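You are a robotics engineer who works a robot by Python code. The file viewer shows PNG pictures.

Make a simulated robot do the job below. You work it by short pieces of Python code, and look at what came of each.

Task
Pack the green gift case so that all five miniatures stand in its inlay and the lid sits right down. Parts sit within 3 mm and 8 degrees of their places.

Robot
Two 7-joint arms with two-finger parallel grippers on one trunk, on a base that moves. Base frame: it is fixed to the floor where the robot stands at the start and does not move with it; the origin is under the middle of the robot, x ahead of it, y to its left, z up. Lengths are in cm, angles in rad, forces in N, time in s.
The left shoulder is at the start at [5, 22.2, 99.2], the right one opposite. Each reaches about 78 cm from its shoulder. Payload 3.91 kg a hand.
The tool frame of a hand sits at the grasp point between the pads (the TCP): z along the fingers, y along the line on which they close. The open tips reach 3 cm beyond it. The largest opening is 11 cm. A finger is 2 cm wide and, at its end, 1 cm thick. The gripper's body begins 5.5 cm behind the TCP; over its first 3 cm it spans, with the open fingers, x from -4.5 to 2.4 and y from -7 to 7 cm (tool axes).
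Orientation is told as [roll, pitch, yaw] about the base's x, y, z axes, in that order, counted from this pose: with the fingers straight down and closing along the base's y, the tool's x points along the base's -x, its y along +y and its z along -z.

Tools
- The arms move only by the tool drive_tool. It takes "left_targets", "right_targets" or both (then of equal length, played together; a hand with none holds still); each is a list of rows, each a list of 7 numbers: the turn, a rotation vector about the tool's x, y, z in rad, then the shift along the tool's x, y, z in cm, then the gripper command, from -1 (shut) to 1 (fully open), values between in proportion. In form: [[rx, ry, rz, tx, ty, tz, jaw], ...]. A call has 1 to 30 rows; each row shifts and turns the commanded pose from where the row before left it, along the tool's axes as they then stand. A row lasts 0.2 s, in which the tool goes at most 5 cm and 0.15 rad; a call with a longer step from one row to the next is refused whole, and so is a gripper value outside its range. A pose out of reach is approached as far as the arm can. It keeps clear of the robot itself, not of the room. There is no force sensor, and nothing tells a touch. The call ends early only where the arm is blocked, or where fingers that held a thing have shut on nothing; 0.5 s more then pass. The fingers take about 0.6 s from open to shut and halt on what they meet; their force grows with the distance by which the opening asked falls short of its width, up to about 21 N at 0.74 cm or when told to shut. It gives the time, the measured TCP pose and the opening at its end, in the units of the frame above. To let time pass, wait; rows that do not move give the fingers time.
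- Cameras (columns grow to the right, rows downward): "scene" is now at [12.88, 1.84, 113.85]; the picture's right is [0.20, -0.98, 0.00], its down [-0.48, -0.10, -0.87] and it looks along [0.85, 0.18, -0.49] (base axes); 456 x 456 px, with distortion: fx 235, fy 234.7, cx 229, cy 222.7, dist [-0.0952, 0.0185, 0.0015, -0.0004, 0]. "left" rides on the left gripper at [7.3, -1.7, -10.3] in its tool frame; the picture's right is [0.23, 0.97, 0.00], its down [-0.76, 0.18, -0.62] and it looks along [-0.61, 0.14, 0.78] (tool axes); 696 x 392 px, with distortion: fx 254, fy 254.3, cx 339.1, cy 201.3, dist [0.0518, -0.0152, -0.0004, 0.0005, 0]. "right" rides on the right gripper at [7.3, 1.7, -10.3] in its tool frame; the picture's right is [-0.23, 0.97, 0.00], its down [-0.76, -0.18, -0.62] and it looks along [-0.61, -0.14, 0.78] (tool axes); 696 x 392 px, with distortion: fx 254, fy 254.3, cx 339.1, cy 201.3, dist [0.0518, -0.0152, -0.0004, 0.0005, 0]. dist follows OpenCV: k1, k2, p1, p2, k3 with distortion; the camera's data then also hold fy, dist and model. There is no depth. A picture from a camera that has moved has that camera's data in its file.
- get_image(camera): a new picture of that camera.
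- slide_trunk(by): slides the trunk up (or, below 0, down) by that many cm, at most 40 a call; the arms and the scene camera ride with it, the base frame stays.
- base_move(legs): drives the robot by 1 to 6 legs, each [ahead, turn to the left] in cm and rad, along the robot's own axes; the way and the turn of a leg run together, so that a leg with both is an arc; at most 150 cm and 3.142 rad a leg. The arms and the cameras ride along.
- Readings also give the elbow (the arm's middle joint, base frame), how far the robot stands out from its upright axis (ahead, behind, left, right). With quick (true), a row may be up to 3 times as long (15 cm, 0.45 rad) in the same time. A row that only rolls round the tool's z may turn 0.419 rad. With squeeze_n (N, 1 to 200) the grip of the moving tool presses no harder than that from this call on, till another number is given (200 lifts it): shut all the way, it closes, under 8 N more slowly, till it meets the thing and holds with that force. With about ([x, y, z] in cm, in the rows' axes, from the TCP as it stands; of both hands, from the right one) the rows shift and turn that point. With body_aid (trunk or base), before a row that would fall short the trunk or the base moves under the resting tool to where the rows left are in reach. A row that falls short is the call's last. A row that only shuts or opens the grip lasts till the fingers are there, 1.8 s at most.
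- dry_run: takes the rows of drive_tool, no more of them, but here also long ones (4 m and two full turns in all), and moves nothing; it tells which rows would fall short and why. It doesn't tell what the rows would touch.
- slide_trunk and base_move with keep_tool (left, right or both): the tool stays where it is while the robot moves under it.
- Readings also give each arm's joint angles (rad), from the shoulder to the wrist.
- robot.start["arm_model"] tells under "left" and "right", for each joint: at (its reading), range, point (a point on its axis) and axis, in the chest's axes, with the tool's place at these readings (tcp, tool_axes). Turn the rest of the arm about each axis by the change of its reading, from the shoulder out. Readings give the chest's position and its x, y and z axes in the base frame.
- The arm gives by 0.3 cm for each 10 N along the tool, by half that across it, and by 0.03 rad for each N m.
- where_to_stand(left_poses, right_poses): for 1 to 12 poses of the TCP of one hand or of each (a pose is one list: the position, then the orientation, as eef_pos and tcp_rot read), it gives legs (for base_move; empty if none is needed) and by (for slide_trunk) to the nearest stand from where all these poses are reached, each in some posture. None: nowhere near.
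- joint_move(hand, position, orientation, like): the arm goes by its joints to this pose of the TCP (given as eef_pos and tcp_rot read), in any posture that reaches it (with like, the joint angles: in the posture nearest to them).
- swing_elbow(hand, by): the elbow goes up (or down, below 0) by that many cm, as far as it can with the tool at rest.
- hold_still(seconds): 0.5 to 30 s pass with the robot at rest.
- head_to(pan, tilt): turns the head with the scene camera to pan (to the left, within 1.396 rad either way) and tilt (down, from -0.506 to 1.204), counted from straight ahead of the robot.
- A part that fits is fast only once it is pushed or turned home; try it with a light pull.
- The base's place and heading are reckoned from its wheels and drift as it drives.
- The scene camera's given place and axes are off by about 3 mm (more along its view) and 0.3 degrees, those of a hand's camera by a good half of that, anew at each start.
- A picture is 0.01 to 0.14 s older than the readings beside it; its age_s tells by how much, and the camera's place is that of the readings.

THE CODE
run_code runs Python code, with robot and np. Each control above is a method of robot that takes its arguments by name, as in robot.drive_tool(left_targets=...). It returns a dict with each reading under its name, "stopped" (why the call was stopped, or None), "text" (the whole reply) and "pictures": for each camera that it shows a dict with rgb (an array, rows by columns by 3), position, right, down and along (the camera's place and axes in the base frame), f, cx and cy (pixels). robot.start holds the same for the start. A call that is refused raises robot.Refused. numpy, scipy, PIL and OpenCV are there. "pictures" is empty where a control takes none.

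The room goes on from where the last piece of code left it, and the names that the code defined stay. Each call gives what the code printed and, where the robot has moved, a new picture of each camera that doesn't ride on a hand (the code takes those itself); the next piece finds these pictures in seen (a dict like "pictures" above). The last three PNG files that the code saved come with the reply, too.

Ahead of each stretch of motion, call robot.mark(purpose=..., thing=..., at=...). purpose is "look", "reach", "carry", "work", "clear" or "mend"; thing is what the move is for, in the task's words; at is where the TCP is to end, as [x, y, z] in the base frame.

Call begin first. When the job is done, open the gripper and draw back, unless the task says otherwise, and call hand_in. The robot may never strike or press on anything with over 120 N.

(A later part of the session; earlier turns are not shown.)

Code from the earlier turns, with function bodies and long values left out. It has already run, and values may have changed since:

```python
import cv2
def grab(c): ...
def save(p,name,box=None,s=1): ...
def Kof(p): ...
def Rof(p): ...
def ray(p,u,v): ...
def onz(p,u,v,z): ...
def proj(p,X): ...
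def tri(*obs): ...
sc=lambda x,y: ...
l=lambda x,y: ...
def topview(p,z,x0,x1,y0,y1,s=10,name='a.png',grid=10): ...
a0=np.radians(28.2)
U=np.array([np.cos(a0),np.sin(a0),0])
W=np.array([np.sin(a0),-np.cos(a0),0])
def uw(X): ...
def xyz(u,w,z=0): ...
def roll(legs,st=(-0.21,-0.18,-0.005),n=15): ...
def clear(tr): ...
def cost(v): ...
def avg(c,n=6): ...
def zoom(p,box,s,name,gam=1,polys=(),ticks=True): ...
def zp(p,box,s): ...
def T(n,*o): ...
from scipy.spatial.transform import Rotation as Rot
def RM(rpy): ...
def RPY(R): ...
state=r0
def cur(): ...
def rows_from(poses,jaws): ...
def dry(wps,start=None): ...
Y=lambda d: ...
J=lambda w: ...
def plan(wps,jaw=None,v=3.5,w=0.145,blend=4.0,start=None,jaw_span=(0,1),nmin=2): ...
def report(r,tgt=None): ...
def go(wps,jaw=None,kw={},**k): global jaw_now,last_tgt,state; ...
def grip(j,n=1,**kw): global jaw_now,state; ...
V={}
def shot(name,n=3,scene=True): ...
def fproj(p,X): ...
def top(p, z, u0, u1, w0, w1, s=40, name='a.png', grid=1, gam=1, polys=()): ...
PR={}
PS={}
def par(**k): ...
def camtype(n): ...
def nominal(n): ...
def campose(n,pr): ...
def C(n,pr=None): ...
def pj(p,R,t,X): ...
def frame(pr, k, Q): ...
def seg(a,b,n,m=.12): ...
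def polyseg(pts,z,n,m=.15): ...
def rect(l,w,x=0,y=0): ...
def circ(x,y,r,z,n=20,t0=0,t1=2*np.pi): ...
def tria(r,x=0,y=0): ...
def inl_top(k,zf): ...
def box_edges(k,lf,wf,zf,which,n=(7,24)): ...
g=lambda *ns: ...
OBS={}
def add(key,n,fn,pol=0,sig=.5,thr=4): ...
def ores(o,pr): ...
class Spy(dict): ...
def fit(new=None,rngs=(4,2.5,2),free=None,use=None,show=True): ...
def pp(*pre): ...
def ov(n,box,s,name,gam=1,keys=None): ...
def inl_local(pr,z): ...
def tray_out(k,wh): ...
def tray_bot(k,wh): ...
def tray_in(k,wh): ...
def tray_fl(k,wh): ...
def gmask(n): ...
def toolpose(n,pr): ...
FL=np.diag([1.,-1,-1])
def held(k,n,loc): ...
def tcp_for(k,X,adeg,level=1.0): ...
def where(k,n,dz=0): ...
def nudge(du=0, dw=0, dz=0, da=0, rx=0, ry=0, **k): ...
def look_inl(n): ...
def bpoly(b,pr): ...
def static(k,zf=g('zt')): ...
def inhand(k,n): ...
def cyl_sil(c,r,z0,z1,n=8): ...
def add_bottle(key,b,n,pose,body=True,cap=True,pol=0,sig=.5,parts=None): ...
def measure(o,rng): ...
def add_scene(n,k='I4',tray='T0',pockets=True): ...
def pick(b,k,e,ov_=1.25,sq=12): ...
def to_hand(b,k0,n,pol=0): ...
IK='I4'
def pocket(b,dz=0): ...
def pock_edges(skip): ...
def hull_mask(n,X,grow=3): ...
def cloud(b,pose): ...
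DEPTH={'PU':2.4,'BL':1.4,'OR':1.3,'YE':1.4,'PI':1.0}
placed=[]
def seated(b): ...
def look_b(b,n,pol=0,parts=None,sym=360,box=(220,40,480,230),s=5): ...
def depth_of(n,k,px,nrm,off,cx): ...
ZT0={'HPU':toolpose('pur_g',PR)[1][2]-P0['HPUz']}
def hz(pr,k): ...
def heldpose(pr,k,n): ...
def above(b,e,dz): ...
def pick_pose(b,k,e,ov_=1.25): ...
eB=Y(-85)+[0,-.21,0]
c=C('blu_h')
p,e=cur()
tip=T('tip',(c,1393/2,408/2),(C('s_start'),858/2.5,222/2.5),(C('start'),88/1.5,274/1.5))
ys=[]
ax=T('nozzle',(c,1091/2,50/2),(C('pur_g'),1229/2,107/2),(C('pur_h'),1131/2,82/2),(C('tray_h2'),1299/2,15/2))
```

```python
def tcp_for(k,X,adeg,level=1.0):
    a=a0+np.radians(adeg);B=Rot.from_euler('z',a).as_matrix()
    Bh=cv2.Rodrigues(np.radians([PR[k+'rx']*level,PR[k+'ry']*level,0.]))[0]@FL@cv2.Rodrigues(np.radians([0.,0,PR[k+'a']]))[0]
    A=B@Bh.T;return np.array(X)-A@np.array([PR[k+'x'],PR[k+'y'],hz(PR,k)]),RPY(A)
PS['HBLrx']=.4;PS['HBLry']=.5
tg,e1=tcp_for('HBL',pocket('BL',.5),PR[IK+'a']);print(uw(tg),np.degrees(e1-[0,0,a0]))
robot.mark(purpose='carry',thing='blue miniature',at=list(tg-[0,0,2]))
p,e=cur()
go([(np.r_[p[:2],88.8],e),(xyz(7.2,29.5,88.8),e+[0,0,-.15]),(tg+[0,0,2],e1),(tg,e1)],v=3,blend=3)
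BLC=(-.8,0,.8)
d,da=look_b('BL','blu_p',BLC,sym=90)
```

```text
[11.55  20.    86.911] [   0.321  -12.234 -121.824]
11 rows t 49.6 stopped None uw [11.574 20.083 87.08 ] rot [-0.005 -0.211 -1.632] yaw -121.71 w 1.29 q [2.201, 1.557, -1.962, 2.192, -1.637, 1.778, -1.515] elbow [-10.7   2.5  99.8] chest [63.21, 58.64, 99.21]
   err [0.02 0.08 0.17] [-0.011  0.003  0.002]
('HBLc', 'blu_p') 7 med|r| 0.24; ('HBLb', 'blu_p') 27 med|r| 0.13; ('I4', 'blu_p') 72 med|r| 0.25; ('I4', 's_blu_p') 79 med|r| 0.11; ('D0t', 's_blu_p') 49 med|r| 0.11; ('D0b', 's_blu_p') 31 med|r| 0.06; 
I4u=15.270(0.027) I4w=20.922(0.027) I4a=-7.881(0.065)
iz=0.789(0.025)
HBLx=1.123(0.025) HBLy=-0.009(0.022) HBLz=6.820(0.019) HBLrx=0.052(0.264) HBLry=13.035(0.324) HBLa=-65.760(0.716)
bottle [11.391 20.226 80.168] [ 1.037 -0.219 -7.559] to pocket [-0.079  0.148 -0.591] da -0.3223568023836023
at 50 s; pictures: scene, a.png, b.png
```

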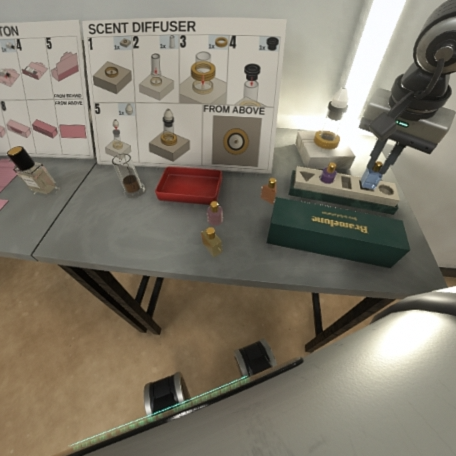

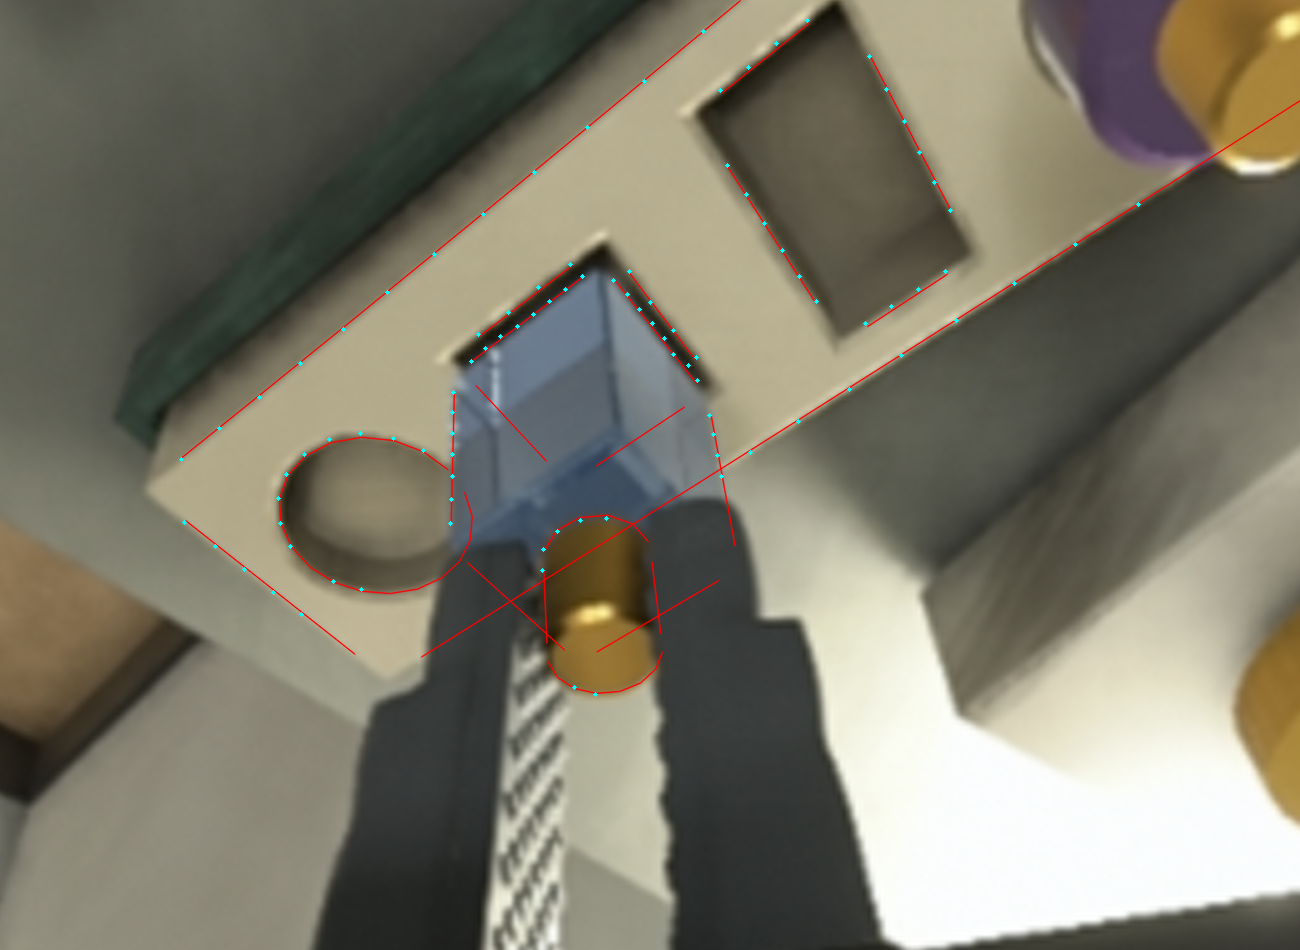

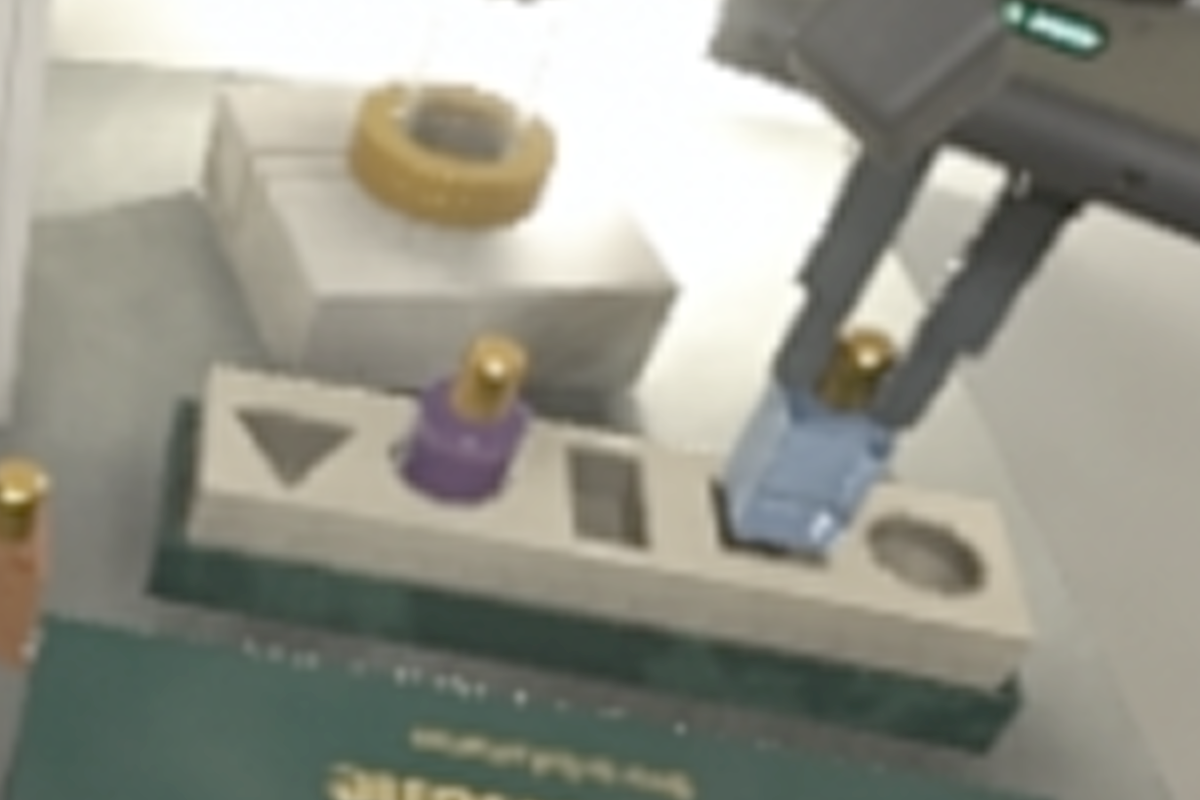

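```python
def insert(b,du,dw,dz,da=0,extra=.05):
    p,e=cur();e1=e+[0,0,np.radians(da)];h='H'+b;off=np.array([PR[h+'x'],PR[h+'y'],hz(PR,h)])
    q=p+du*U+dw*W+(RM(e)-RM(e1))@off
    go([(q+[0,0,min(dz+.35,-.03)],e1),(q+[0,0,dz-DEPTH[b]-extra],e1)],v=.55,blend=.1)
    n=b+'_in';shot(n);zoom(V[n],(220,40,480,230),5,'a.png');zoom(V['s_'+n],(270,120,420,220),8,'b.png',.7);print(where(h,n),uw(pocket(b,-DEPTH[b])))
insert('BL',-.05,.11,d[2],da)
```

```text
6 rows t 51.1 stopped None uw [11.604 20.111 85.03 ] rot [ 0.    -0.209 -1.643] yaw -122.34 w 1.29 q [2.152, 1.571, -1.988, 2.201, -1.686, 1.719, -1.506] elbow [-11.    2.5  99.8] chest [63.22, 58.69, 99.22]
   err [ 0.08 -0.08  0.09] [ 0.005  0.002 -0.005]
(array([11.405, 20.392, 78.126]), array([ 0.966, -0.374, -8.071])) [11.313 20.374 78.077]
at 51 s; pictures: scene, a.png, b.png
```

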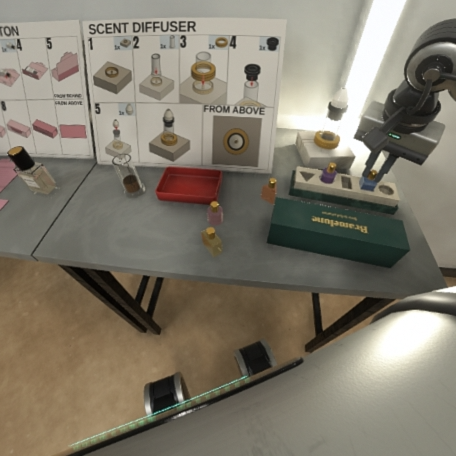

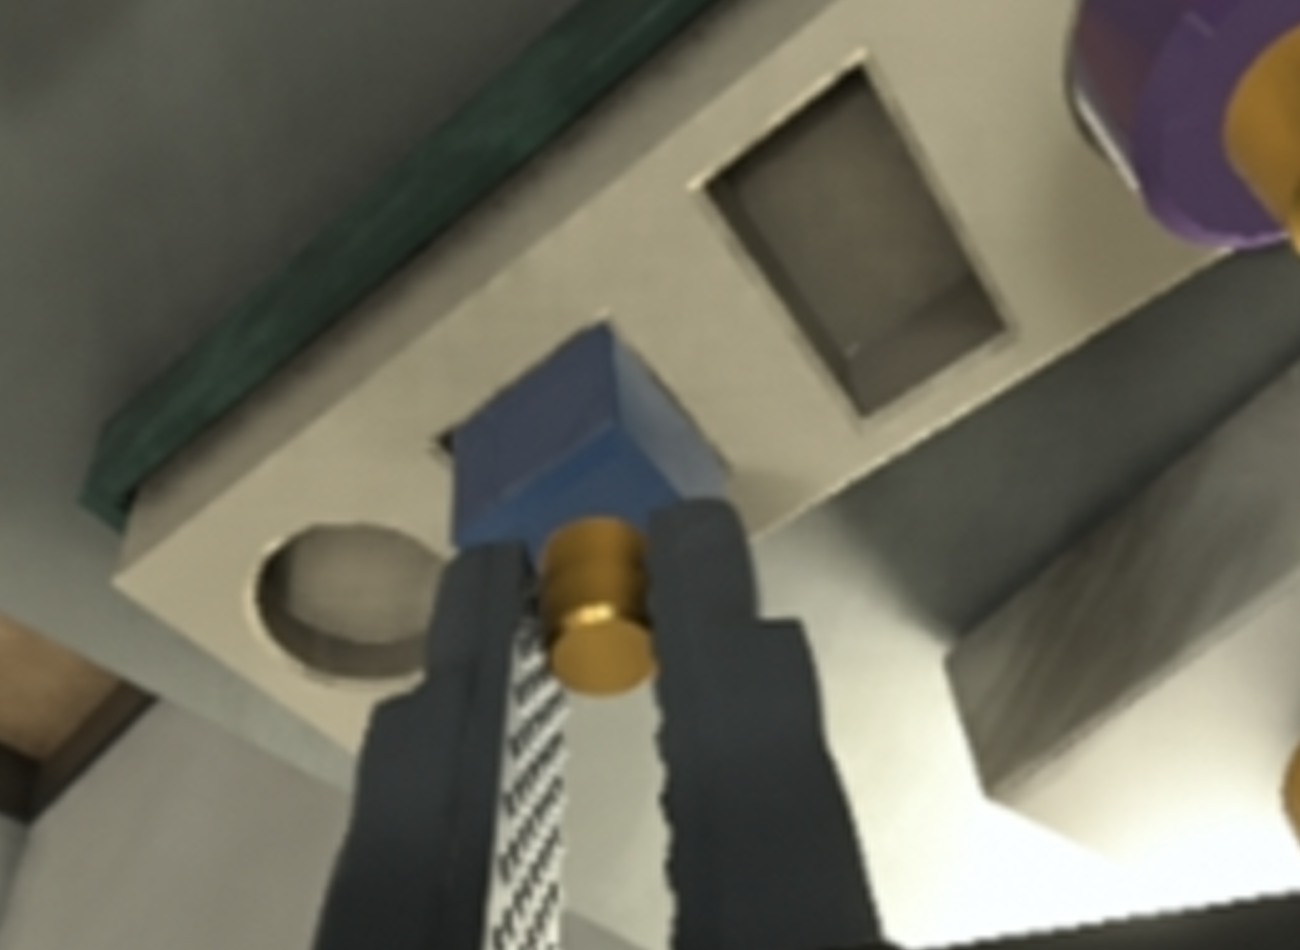

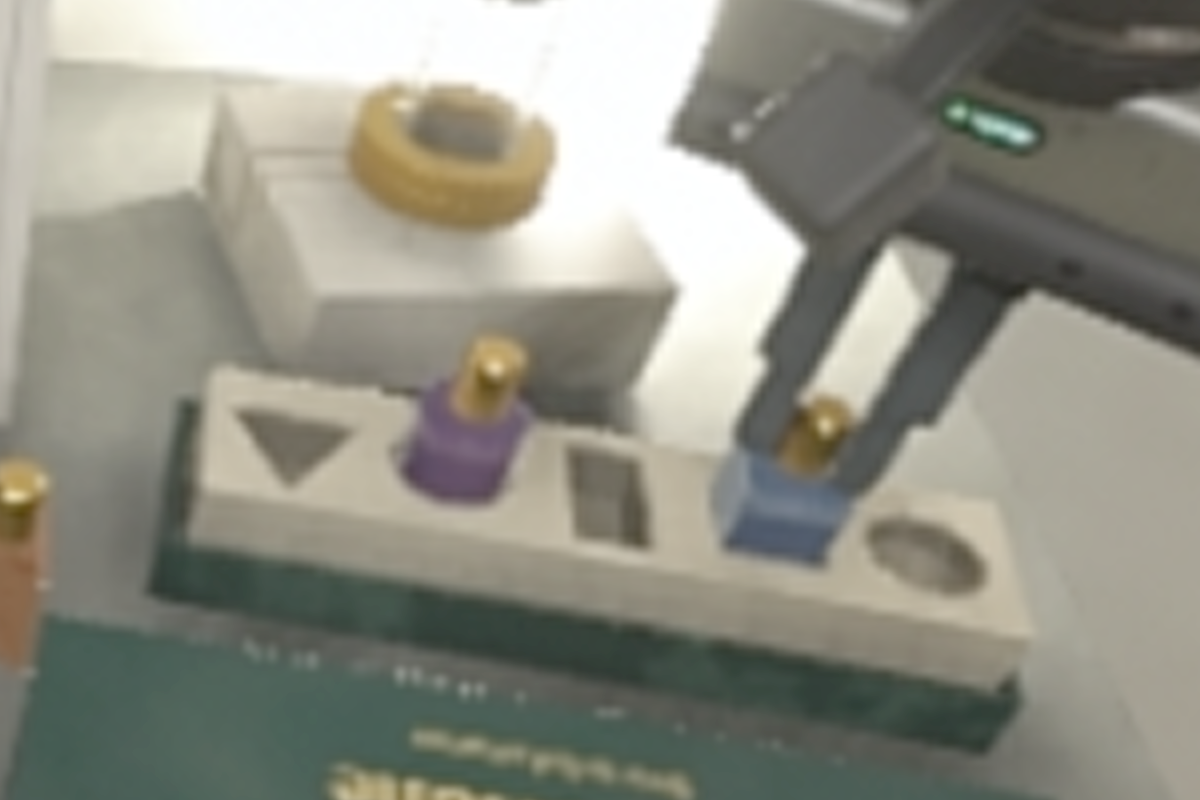

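```python
par(OR0u=(30.34,2),OR0w=(18.1,2),OR0a=(33,10));ORC=(.9,-.3,-.6)
add_bottle('OR0','OR','start',static('OR0'),pol=ORC);add_bottle('OR0','OR','s_blu_p',static('OR0'),pol=ORC,sig=1)
fit(new=['OR0b','OR0c'],rngs=(3,2));pp('OR','otr','zt')
robot.mark(purpose='clear',thing='blue miniature',at=list(cur()[0]+[0,0,4]))
grip(J(3.2));placed.append('BL')
eO=Y(-108);tg=pick_pose('OR','OR0',eO);print(uw(tg))
robot.mark(purpose='reach',thing='orange miniature',at=list(tg))
p,e=cur()
go([(np.r_[p[:2],89.3],e),(np.r_[tg[:2],89],eO),(tg+[0,0,3.2],eO)],blend=2.5)
save(shot('ora_h'),'a.png',s=2)
add_bottle('OR0','OR','ora_h',static('OR0'),pol=ORC);fit(new=['ora_h']);pp('OR','otr','vora_h');ov('ora_h',(280,70,400,190),8,'b.png')
```

```text
('OR0c', 'start') 10 med|r| 0.26; ('OR0b', 'start') 34 med|r| 0.14; ('OR0c', 's_blu_p') 15 med|r| 0.38; ('OR0b', 's_blu_p') 27 med|r| 0.19; 
ORh=3.446(0.073) OR0u=30.429(0.031) OR0w=18.063(0.026) OR0a=27.720(0.607)
otr=1.856(0.015)
zt=75.956(0.107)
t 51.6 stopped None uw [11.446 20.151 84.77 ] rot [ 0.001 -0.21  -1.645] yaw -122.45 w 3.16 q [2.15, 1.573, -1.99, 2.203, -1.688, 1.717, -1.504] elbow [-10.7   2.3  99.4] chest [63.22, 58.65, 99.2]
[30.429 18.063 82.746]
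9 rows t 53.8 stopped None uw [30.546 18.092 85.99 ] rot [-0.003  0.001 -1.387] yaw -107.67 w 3.16 q [2.014, 0.939, -1.913, 1.99, -1.325, 1.492, -1.375] elbow [  2.3  12.8 106.6] chest [63.22, 58.64, 99.2]
   err [0.12 0.03 0.04] [-0.003  0.001  0.006]
('OR0c', 'ora_h') 13 med|r| 0.24; ('OR0b', 'ora_h') 30 med|r| 0.15; 
ORh=3.539(0.041) OR0u=30.449(0.026) OR0w=18.043(0.024) OR0a=27.914(0.463)
otr=1.812(0.010)
vora_h_0=0.012(0.024) vora_h_1=0.008(0.026) vora_h_2=-0.009(0.038) vora_h_3=-0.000(0.001) vora_h_4=0.000(0.001) vora_h_5=-0.000(0.001)
at 54 s; pictures: scene, a.png, b.png
```

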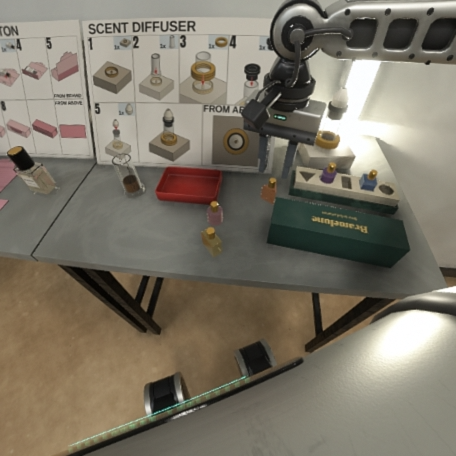

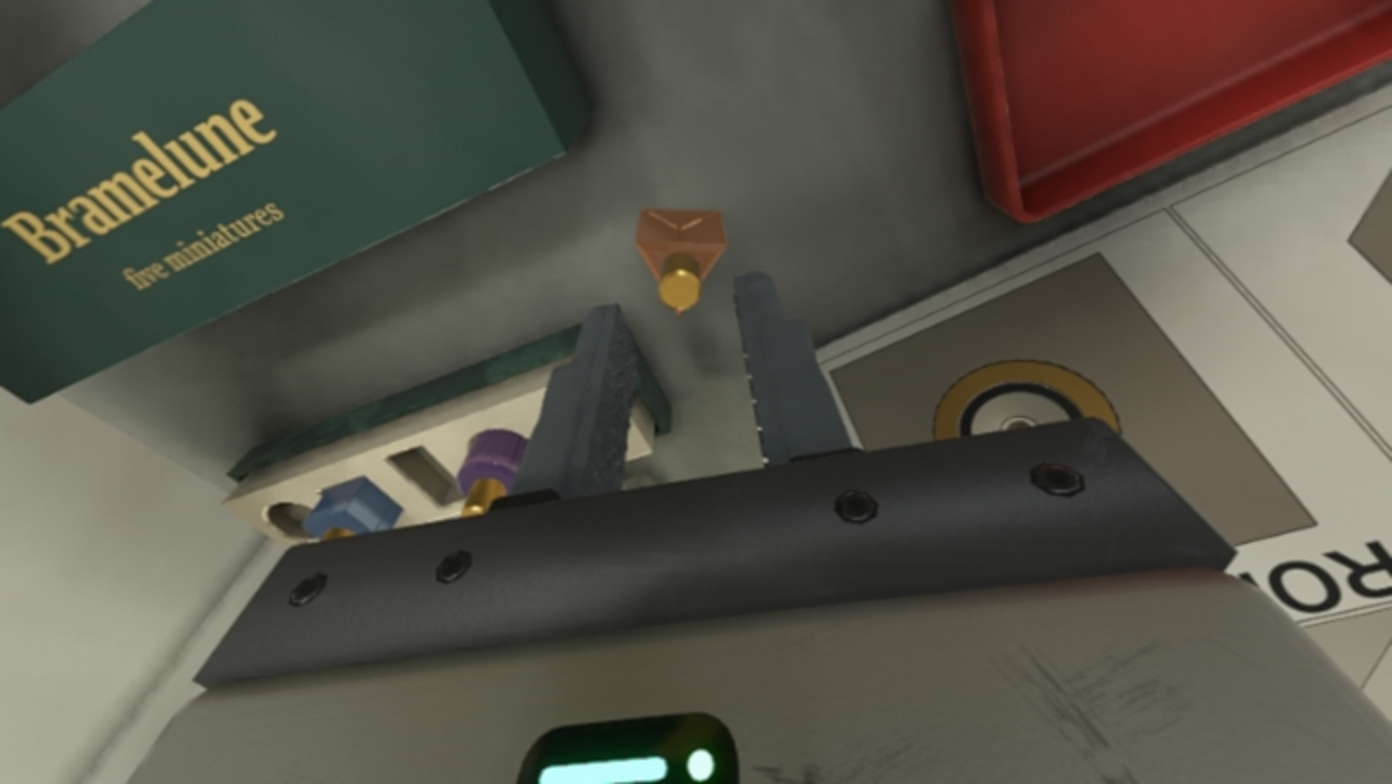

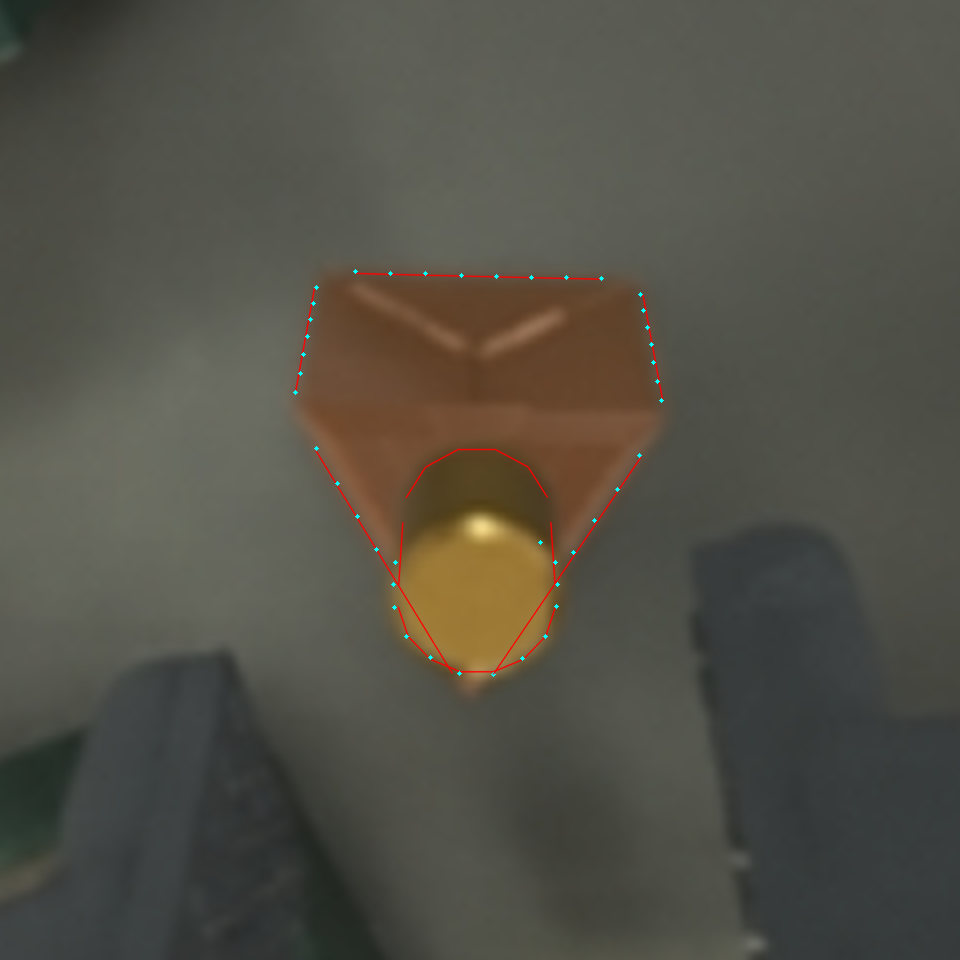

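```python
pick('OR','OR0',eO)
shot('ora_g')
to_hand('OR','OR0','ora_g',ORC);ZT0['HOR']=PR['zt'];ov('ora_g',(280,80,400,200),8,'c.png')
assert 1.1<state['right_gripper_width']<1.5
PS['HORrx']=.4;PS['HORry']=.5
tg,e1=tcp_for('HOR',pocket('OR',.5),PR[IK+'a']);print(uw(tg),np.degrees(e1-[0,0,a0]))
robot.mark(purpose='carry',thing='orange miniature',at=list(tg-[0,0,2]))
p,e=cur()
go([(np.r_[p[:2],tg[2]+1.8],e),(tg+[0,0,1.8],e1),(tg,e1)],v=2.6,blend=1.8)
d,da=look_b('OR','ora_p',ORC,sym=120)
```

```text
4 rows t 54.9 stopped None uw [30.291 17.955 82.68 ] rot [-0.001  0.    -1.393] yaw -108.01 w 3.16 q [1.95, 0.949, -1.941, 2.014, -1.396, 1.429, -1.351] elbow [  2.1  13.  105.6] chest [63.22, 58.65, 99.2]
   err [-0.16 -0.09 -0.15] [-0.001  0.    -0.   ]
t 56.3 stopped None uw [30.269 17.932 82.66 ] rot [ 0.002 -0.003 -1.394] yaw -108.07 w 1.28 q [1.95, 0.951, -1.941, 2.019, -1.401, 1.428, -1.346] elbow [  2.1  13.5 105.5] chest [63.22, 58.65, 99.2]
('OR1c', 'ora_g') 2 med|r| 0.08; ('OR1b', 'ora_g') 21 med|r| 0.09; 
OR0u=30.451(0.025) OR0w=18.042(0.023) OR0a=27.946(0.462)
OR1u=30.260(0.048) OR1w=18.004(0.050) OR1a=26.940(0.894)
HORx=-0.059(0.000) HORy=0.027(0.000) HORz=6.715(0.000) HORrx=0.100(0.000) HORry=0.144(0.000) HORa=-44.994(0.000)
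[23.223 21.942 86.792] [   0.1     -0.144 -142.884]
9 rows t 58.4 stopped None uw [23.272 22.009 87.06 ] rot [ 0.002 -0.002 -2.002] yaw -142.91 w 1.28 q [2.063, 1.143, -1.936, 1.934, -1.358, 1.583, -0.998] elbow [ -3.3  10.3 105.7] chest [63.21, 58.61, 99.3]
   err [0.05 0.07 0.27] [ 0.     0.001 -0.   ]
('HORc', 'ora_p') 2 med|r| 0.01; ('HORb', 'ora_p') 21 med|r| 0.11; ('I4', 'ora_p') 42 med|r| 0.17; ('I4', 's_ora_p') 66 med|r| 0.10; ('D0t', 's_ora_p') 48 med|r| 0.12; ('D0b', 's_ora_p') 31 med|r| 0.06; 
I4u=15.260(0.025) I4w=20.920(0.025) I4a=-7.871(0.061)
iz=0.792(0.024)
HORx=-0.049(0.025) HORy=0.032(0.024) HORz=6.720(0.020) HORrx=-0.042(0.325) HORry=0.270(0.360) HORa=-45.380(0.826)
bottle [23.338 22.042 80.334] [ 0.011 -0.299 -8.228] to pocket [-0.165 -0.028 -0.753] da 0.35692056920987625
at 58 s; pictures: scene, c.png, a.png, b.png
```

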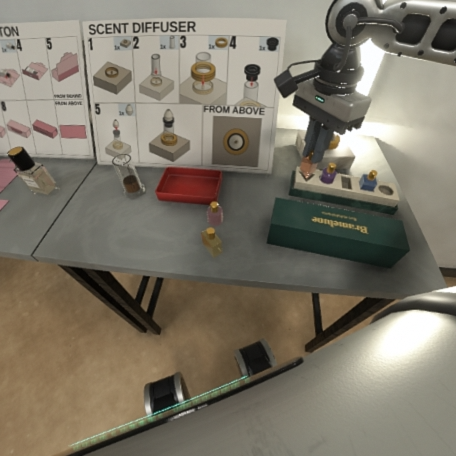

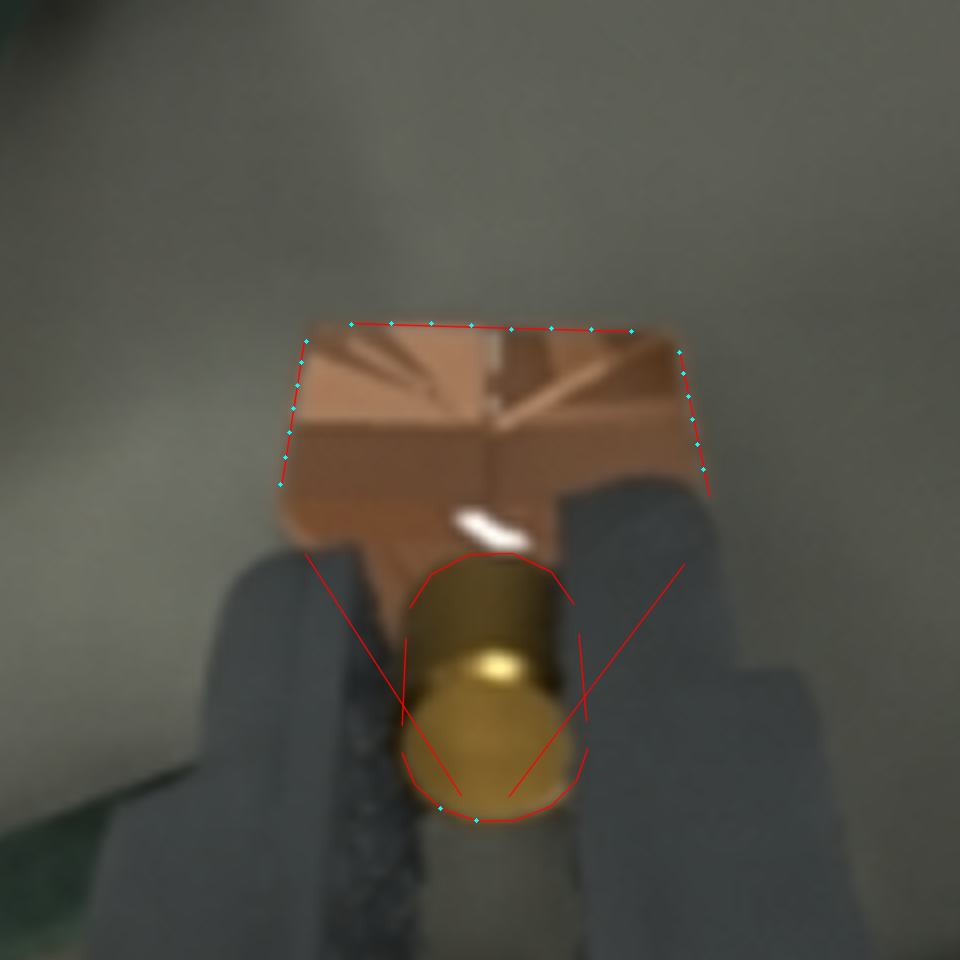

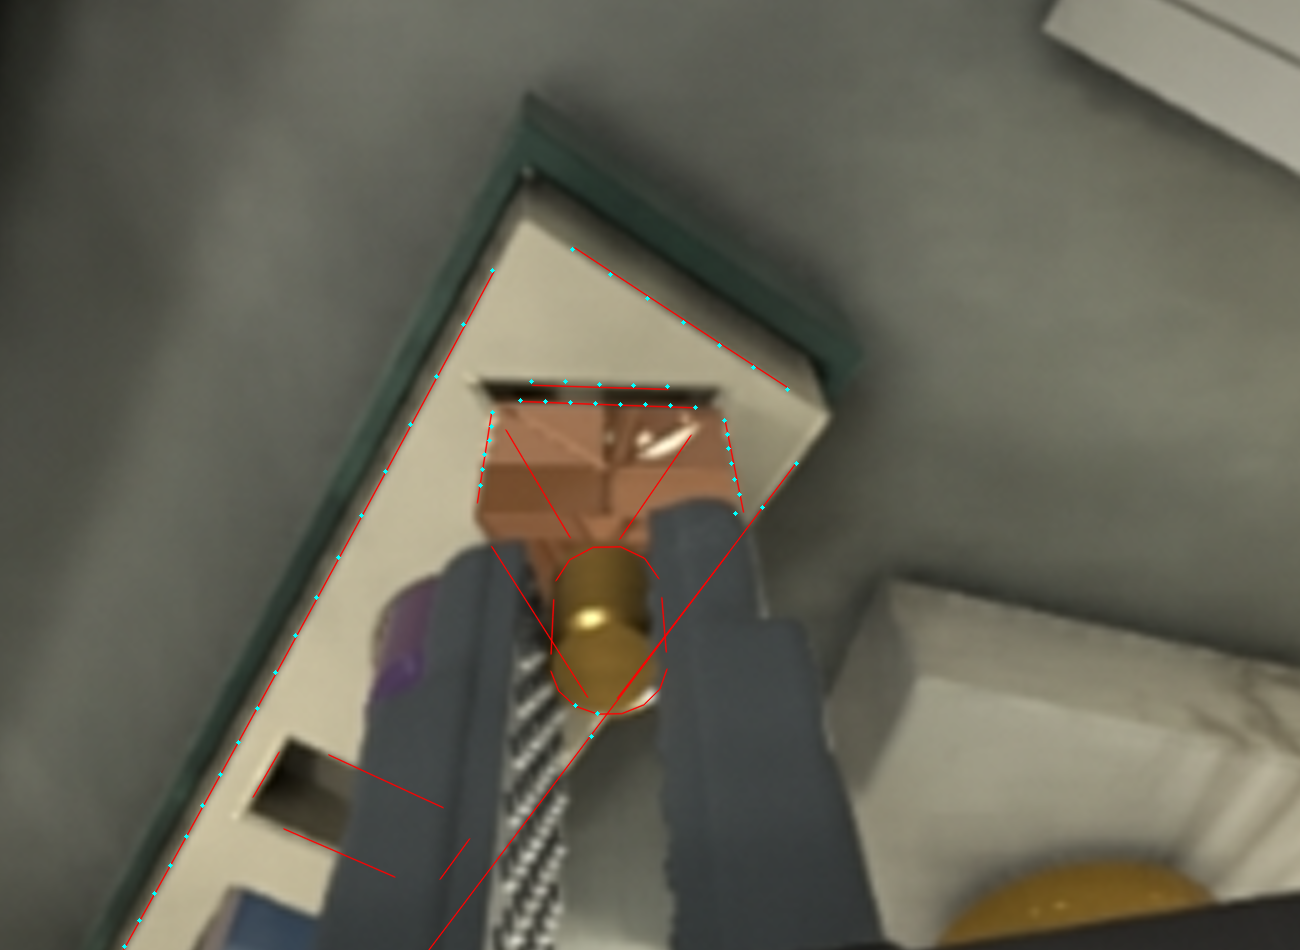

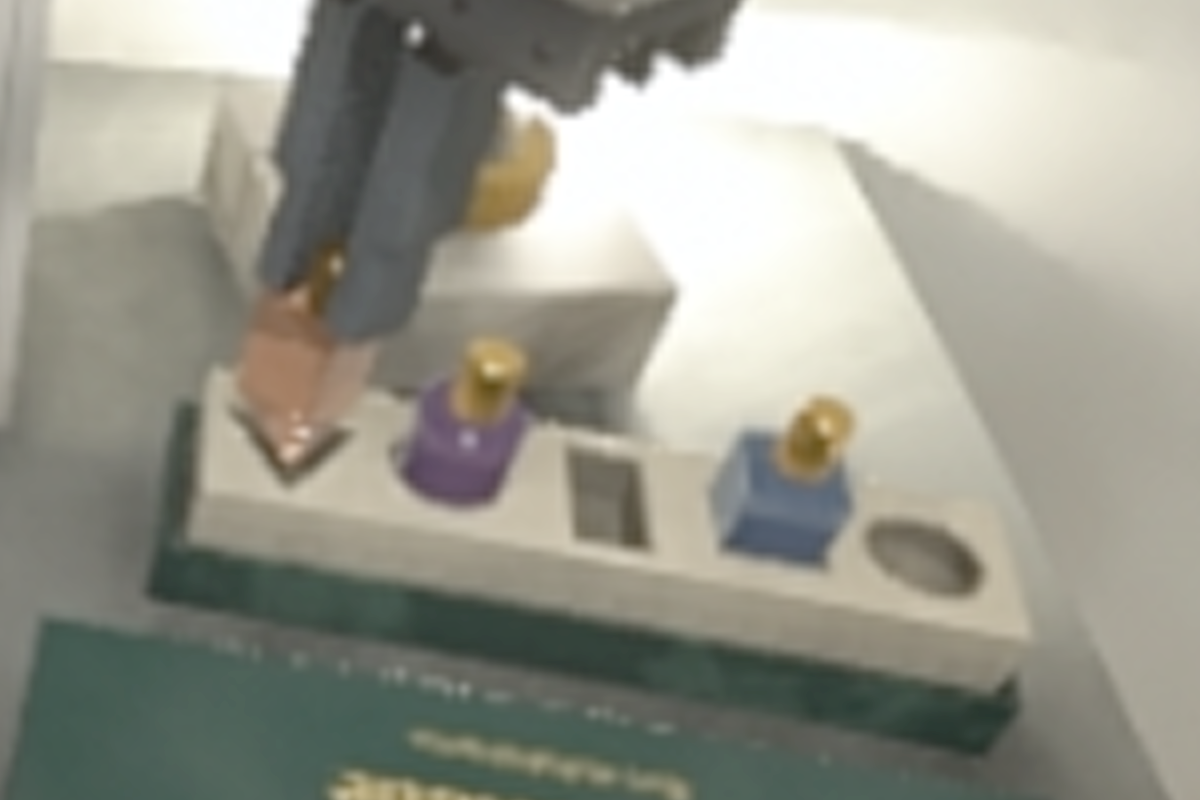

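```python
insert('OR',d[0],d[1],d[2],da,extra=0)
# pink and yellow from the scene pictures
sa=zp(C('s_start'),(70,180),8)
Xp=uw(onz(*sa(1153,189),PR['zt']+4.5));Xy=uw(onz(*sa(1122,400),PR['zt']+5.1));print(Xp,Xy)
par(PI0u=(Xp[0],1),PI0w=(Xp[1],1),PI0a=(0,1),PIh=(2.9,.4),YE0u=(Xy[0],1),YE0w=(Xy[1],1),YE0a=(40,10),YEh=(3.52,.1),yl=(1.73,.05),yw=(3.5,.05))
PIC=(.7,-1,.3);YEC=(.5,.5,-1)
add_bottle('PI0','PI','s_blu_p',static('PI0'),pol=PIC,sig=1);OBS['PI0b','s_blu_p']['thr']=1.5
add_bottle('YE0','YE','s_blu_p',static('YE0'),pol=YEC,sig=1)
fit(new=['PI0b','PI0c','YE0b','YE0c'],rngs=(3,2,2));pp('PI','YE','y');ov('s_blu_p',(185,190,245,265),12,'c.png')
```

```text
6 rows t 59.9 stopped None uw [23.098 21.973 84.89 ] rot [ 0.004 -0.001 -1.993] yaw -142.39 w 1.28 q [2.018, 1.162, -1.951, 1.955, -1.4, 1.532, -1.005] elbow [ -3.4  10.3 104.3] chest [63.21, 58.64, 99.31]
   err [-0.01 -0.01  0.08] [0.002 0.001 0.003]
(array([23.057, 22.017, 78.19 ]), array([-0.009, -0.423, -7.74 ])) [23.173 22.014 78.081]
[40.594 11.127 80.454] [40.235  4.918 81.054]
('PI0c', 's_blu_p') 22 med|r| 0.30; ('PI0b', 's_blu_p') 32 med|r| 0.12; ('YE0c', 's_blu_p') 14 med|r| 0.07; ('YE0b', 's_blu_p') 36 med|r| 0.11; 
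PIh=2.815(0.130) PI0u=40.682(0.050) PI0w=11.235(0.097) PI0a=-0.000(1.000)
YEh=3.491(0.081) YE0u=40.248(0.049) YE0w=4.921(0.069) YE0a=41.716(2.012)
yl=1.727(0.046) yw=3.491(0.047)
at 60 s; pictures: scene, a.png, b.png, c.png
```

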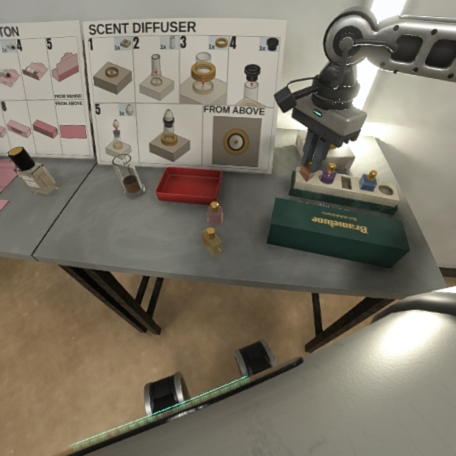

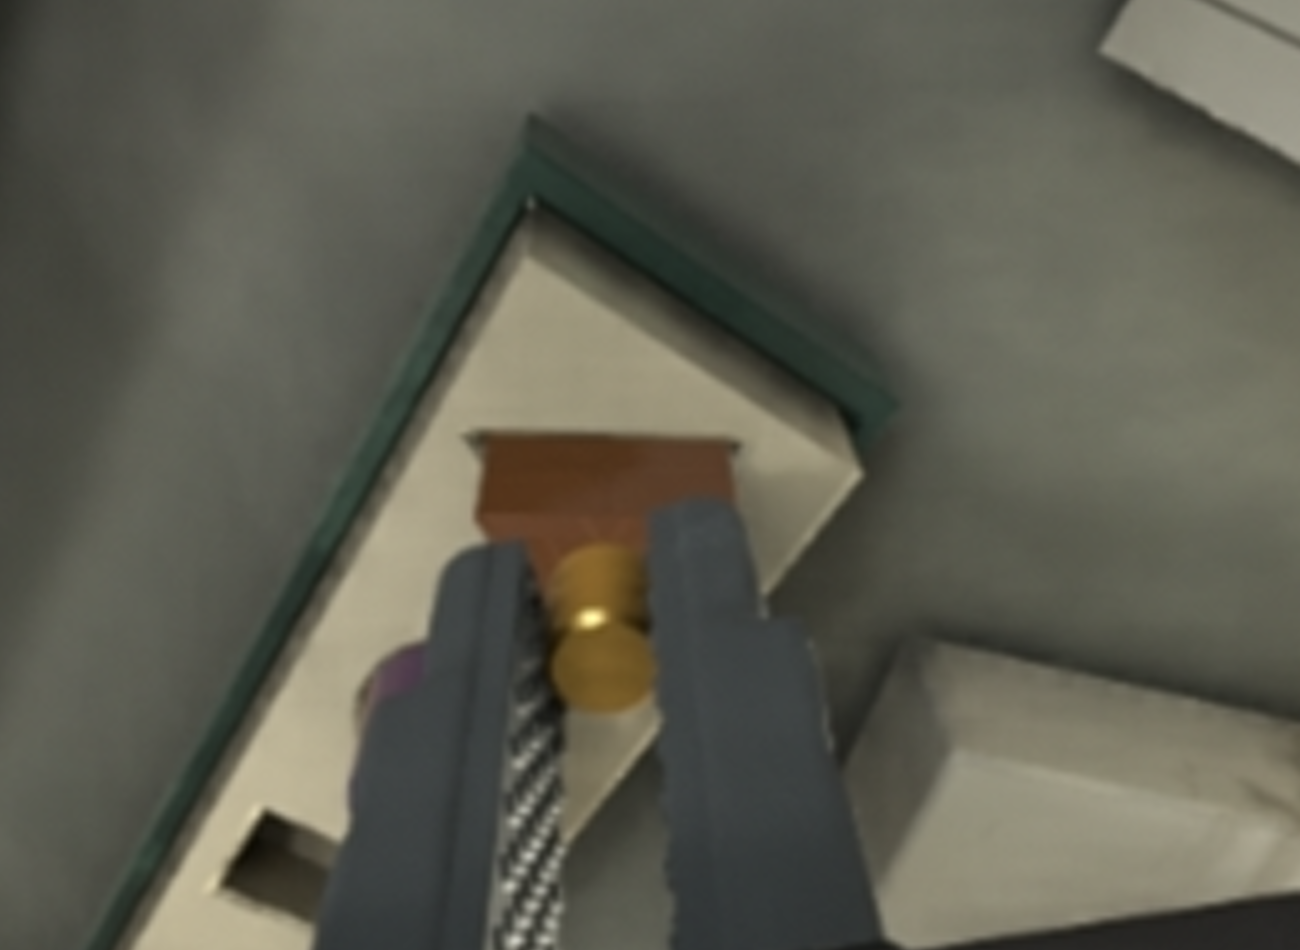

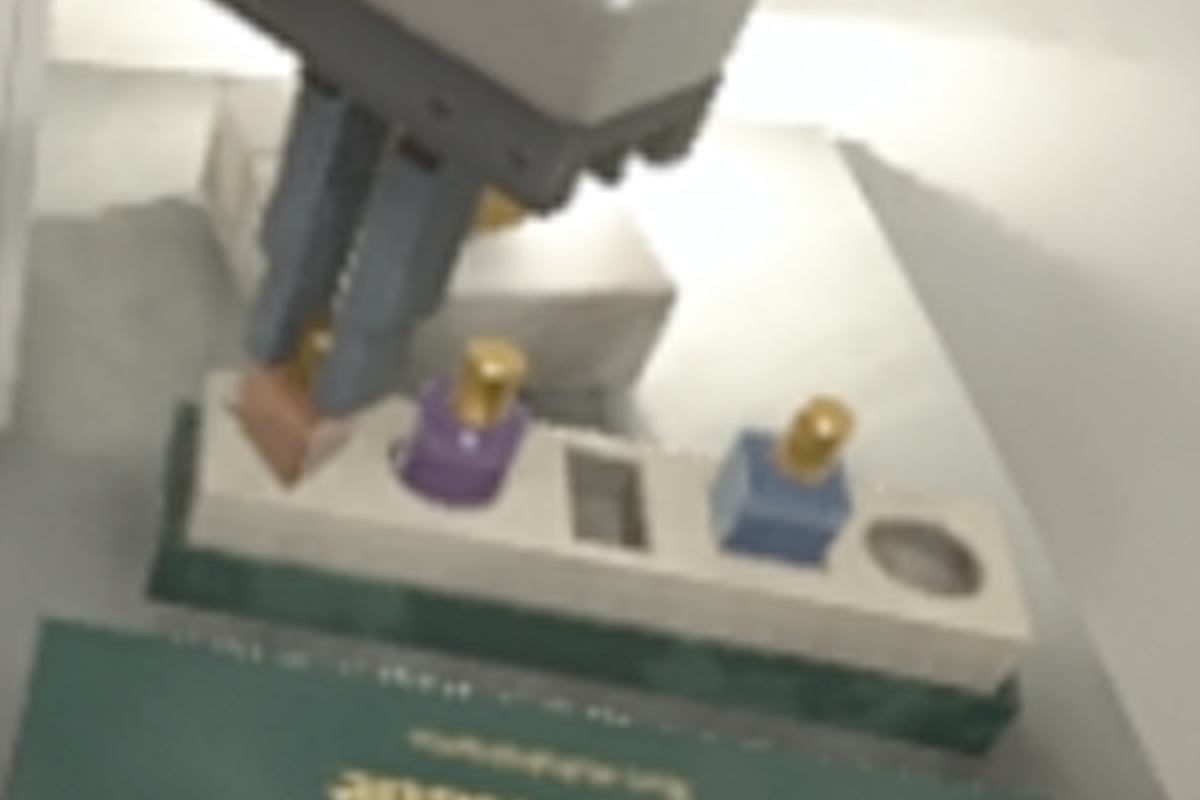

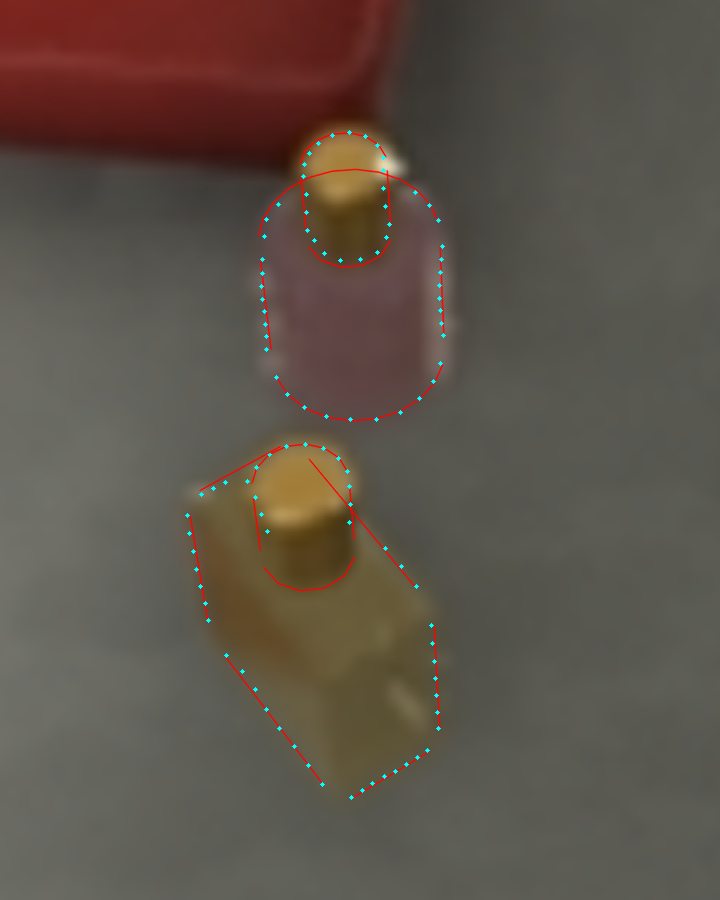

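```python
robot.mark(purpose='clear',thing='orange miniature',at=list(cur()[0]+[0,0,4]))
grip(J(3.0));placed.append('OR')
eY=Y(-138);tg=pick_pose('YE','YE0',eY);print(uw(tg))
robot.mark(purpose='reach',thing='yellow miniature',at=list(tg))
p,e=cur()
go([(np.r_[p[:2],89],e),(np.r_[tg[:2],88.5],eY),(tg+[0,0,3.2],eY)],blend=2.5,jaw=J(3.3),jaw_span=(.3,.4))
save(shot('yel_h'),'a.png',s=2)
add_bottle('YE0','YE','yel_h',static('YE0'),pol=YEC);add_bottle('PI0','PI','yel_h',static('PI0'),pol=PIC);fit(new=['yel_h'],rngs=(5,3,2));pp('YE','y','PI','vyel_h');ov('yel_h',(280,70,440,210),7,'b.png')
```

```text
t 60.5 stopped None uw [23.194 21.9   84.72 ] rot [ 0.008  0.002 -1.995] yaw -142.51 w 2.95 q [2.016, 1.162, -1.951, 1.957, -1.403, 1.529, -1.005] elbow [ -3.2  10.2 104.5] chest [63.21, 58.61, 99.3]
[40.248  4.921 82.784]
10 rows t 62.9 stopped None uw [40.345  4.896 85.63 ] rot [-0.005 -0.004 -1.916] yaw -137.98 w 3.3 q [2.044, 0.517, -1.854, 2.138, -1.234, 1.333, -0.316] elbow [ 14.   14.7 111.1] chest [63.21, 58.6, 99.3]
   err [ 0.1  -0.02 -0.35] [-0.005 -0.004  0.   ]
('YE0c', 'yel_h') 12 med|r| 0.39; ('YE0b', 'yel_h') 37 med|r| 0.08; ('PI0c', 'yel_h') 5 med|r| 0.20; ('PI0b', 'yel_h') 16 med|r| 0.18; 
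YEh=3.487(0.045) YE0u=40.300(0.035) YE0w=4.972(0.039) YE0a=41.463(0.601)
yl=1.730(0.030) yw=3.541(0.017)
PIh=2.794(0.059) PI0u=40.659(0.034) PI0w=11.187(0.045) PI0a=0.000(1.000)
vyel_h_0=-0.004(0.033) vyel_h_1=0.012(0.030) vyel_h_2=0.007(0.038) vyel_h_3=-0.000(0.001) vyel_h_4=0.000(0.001) vyel_h_5=-0.000(0.001)
at 63 s; pictures: scene, a.png, b.png
```

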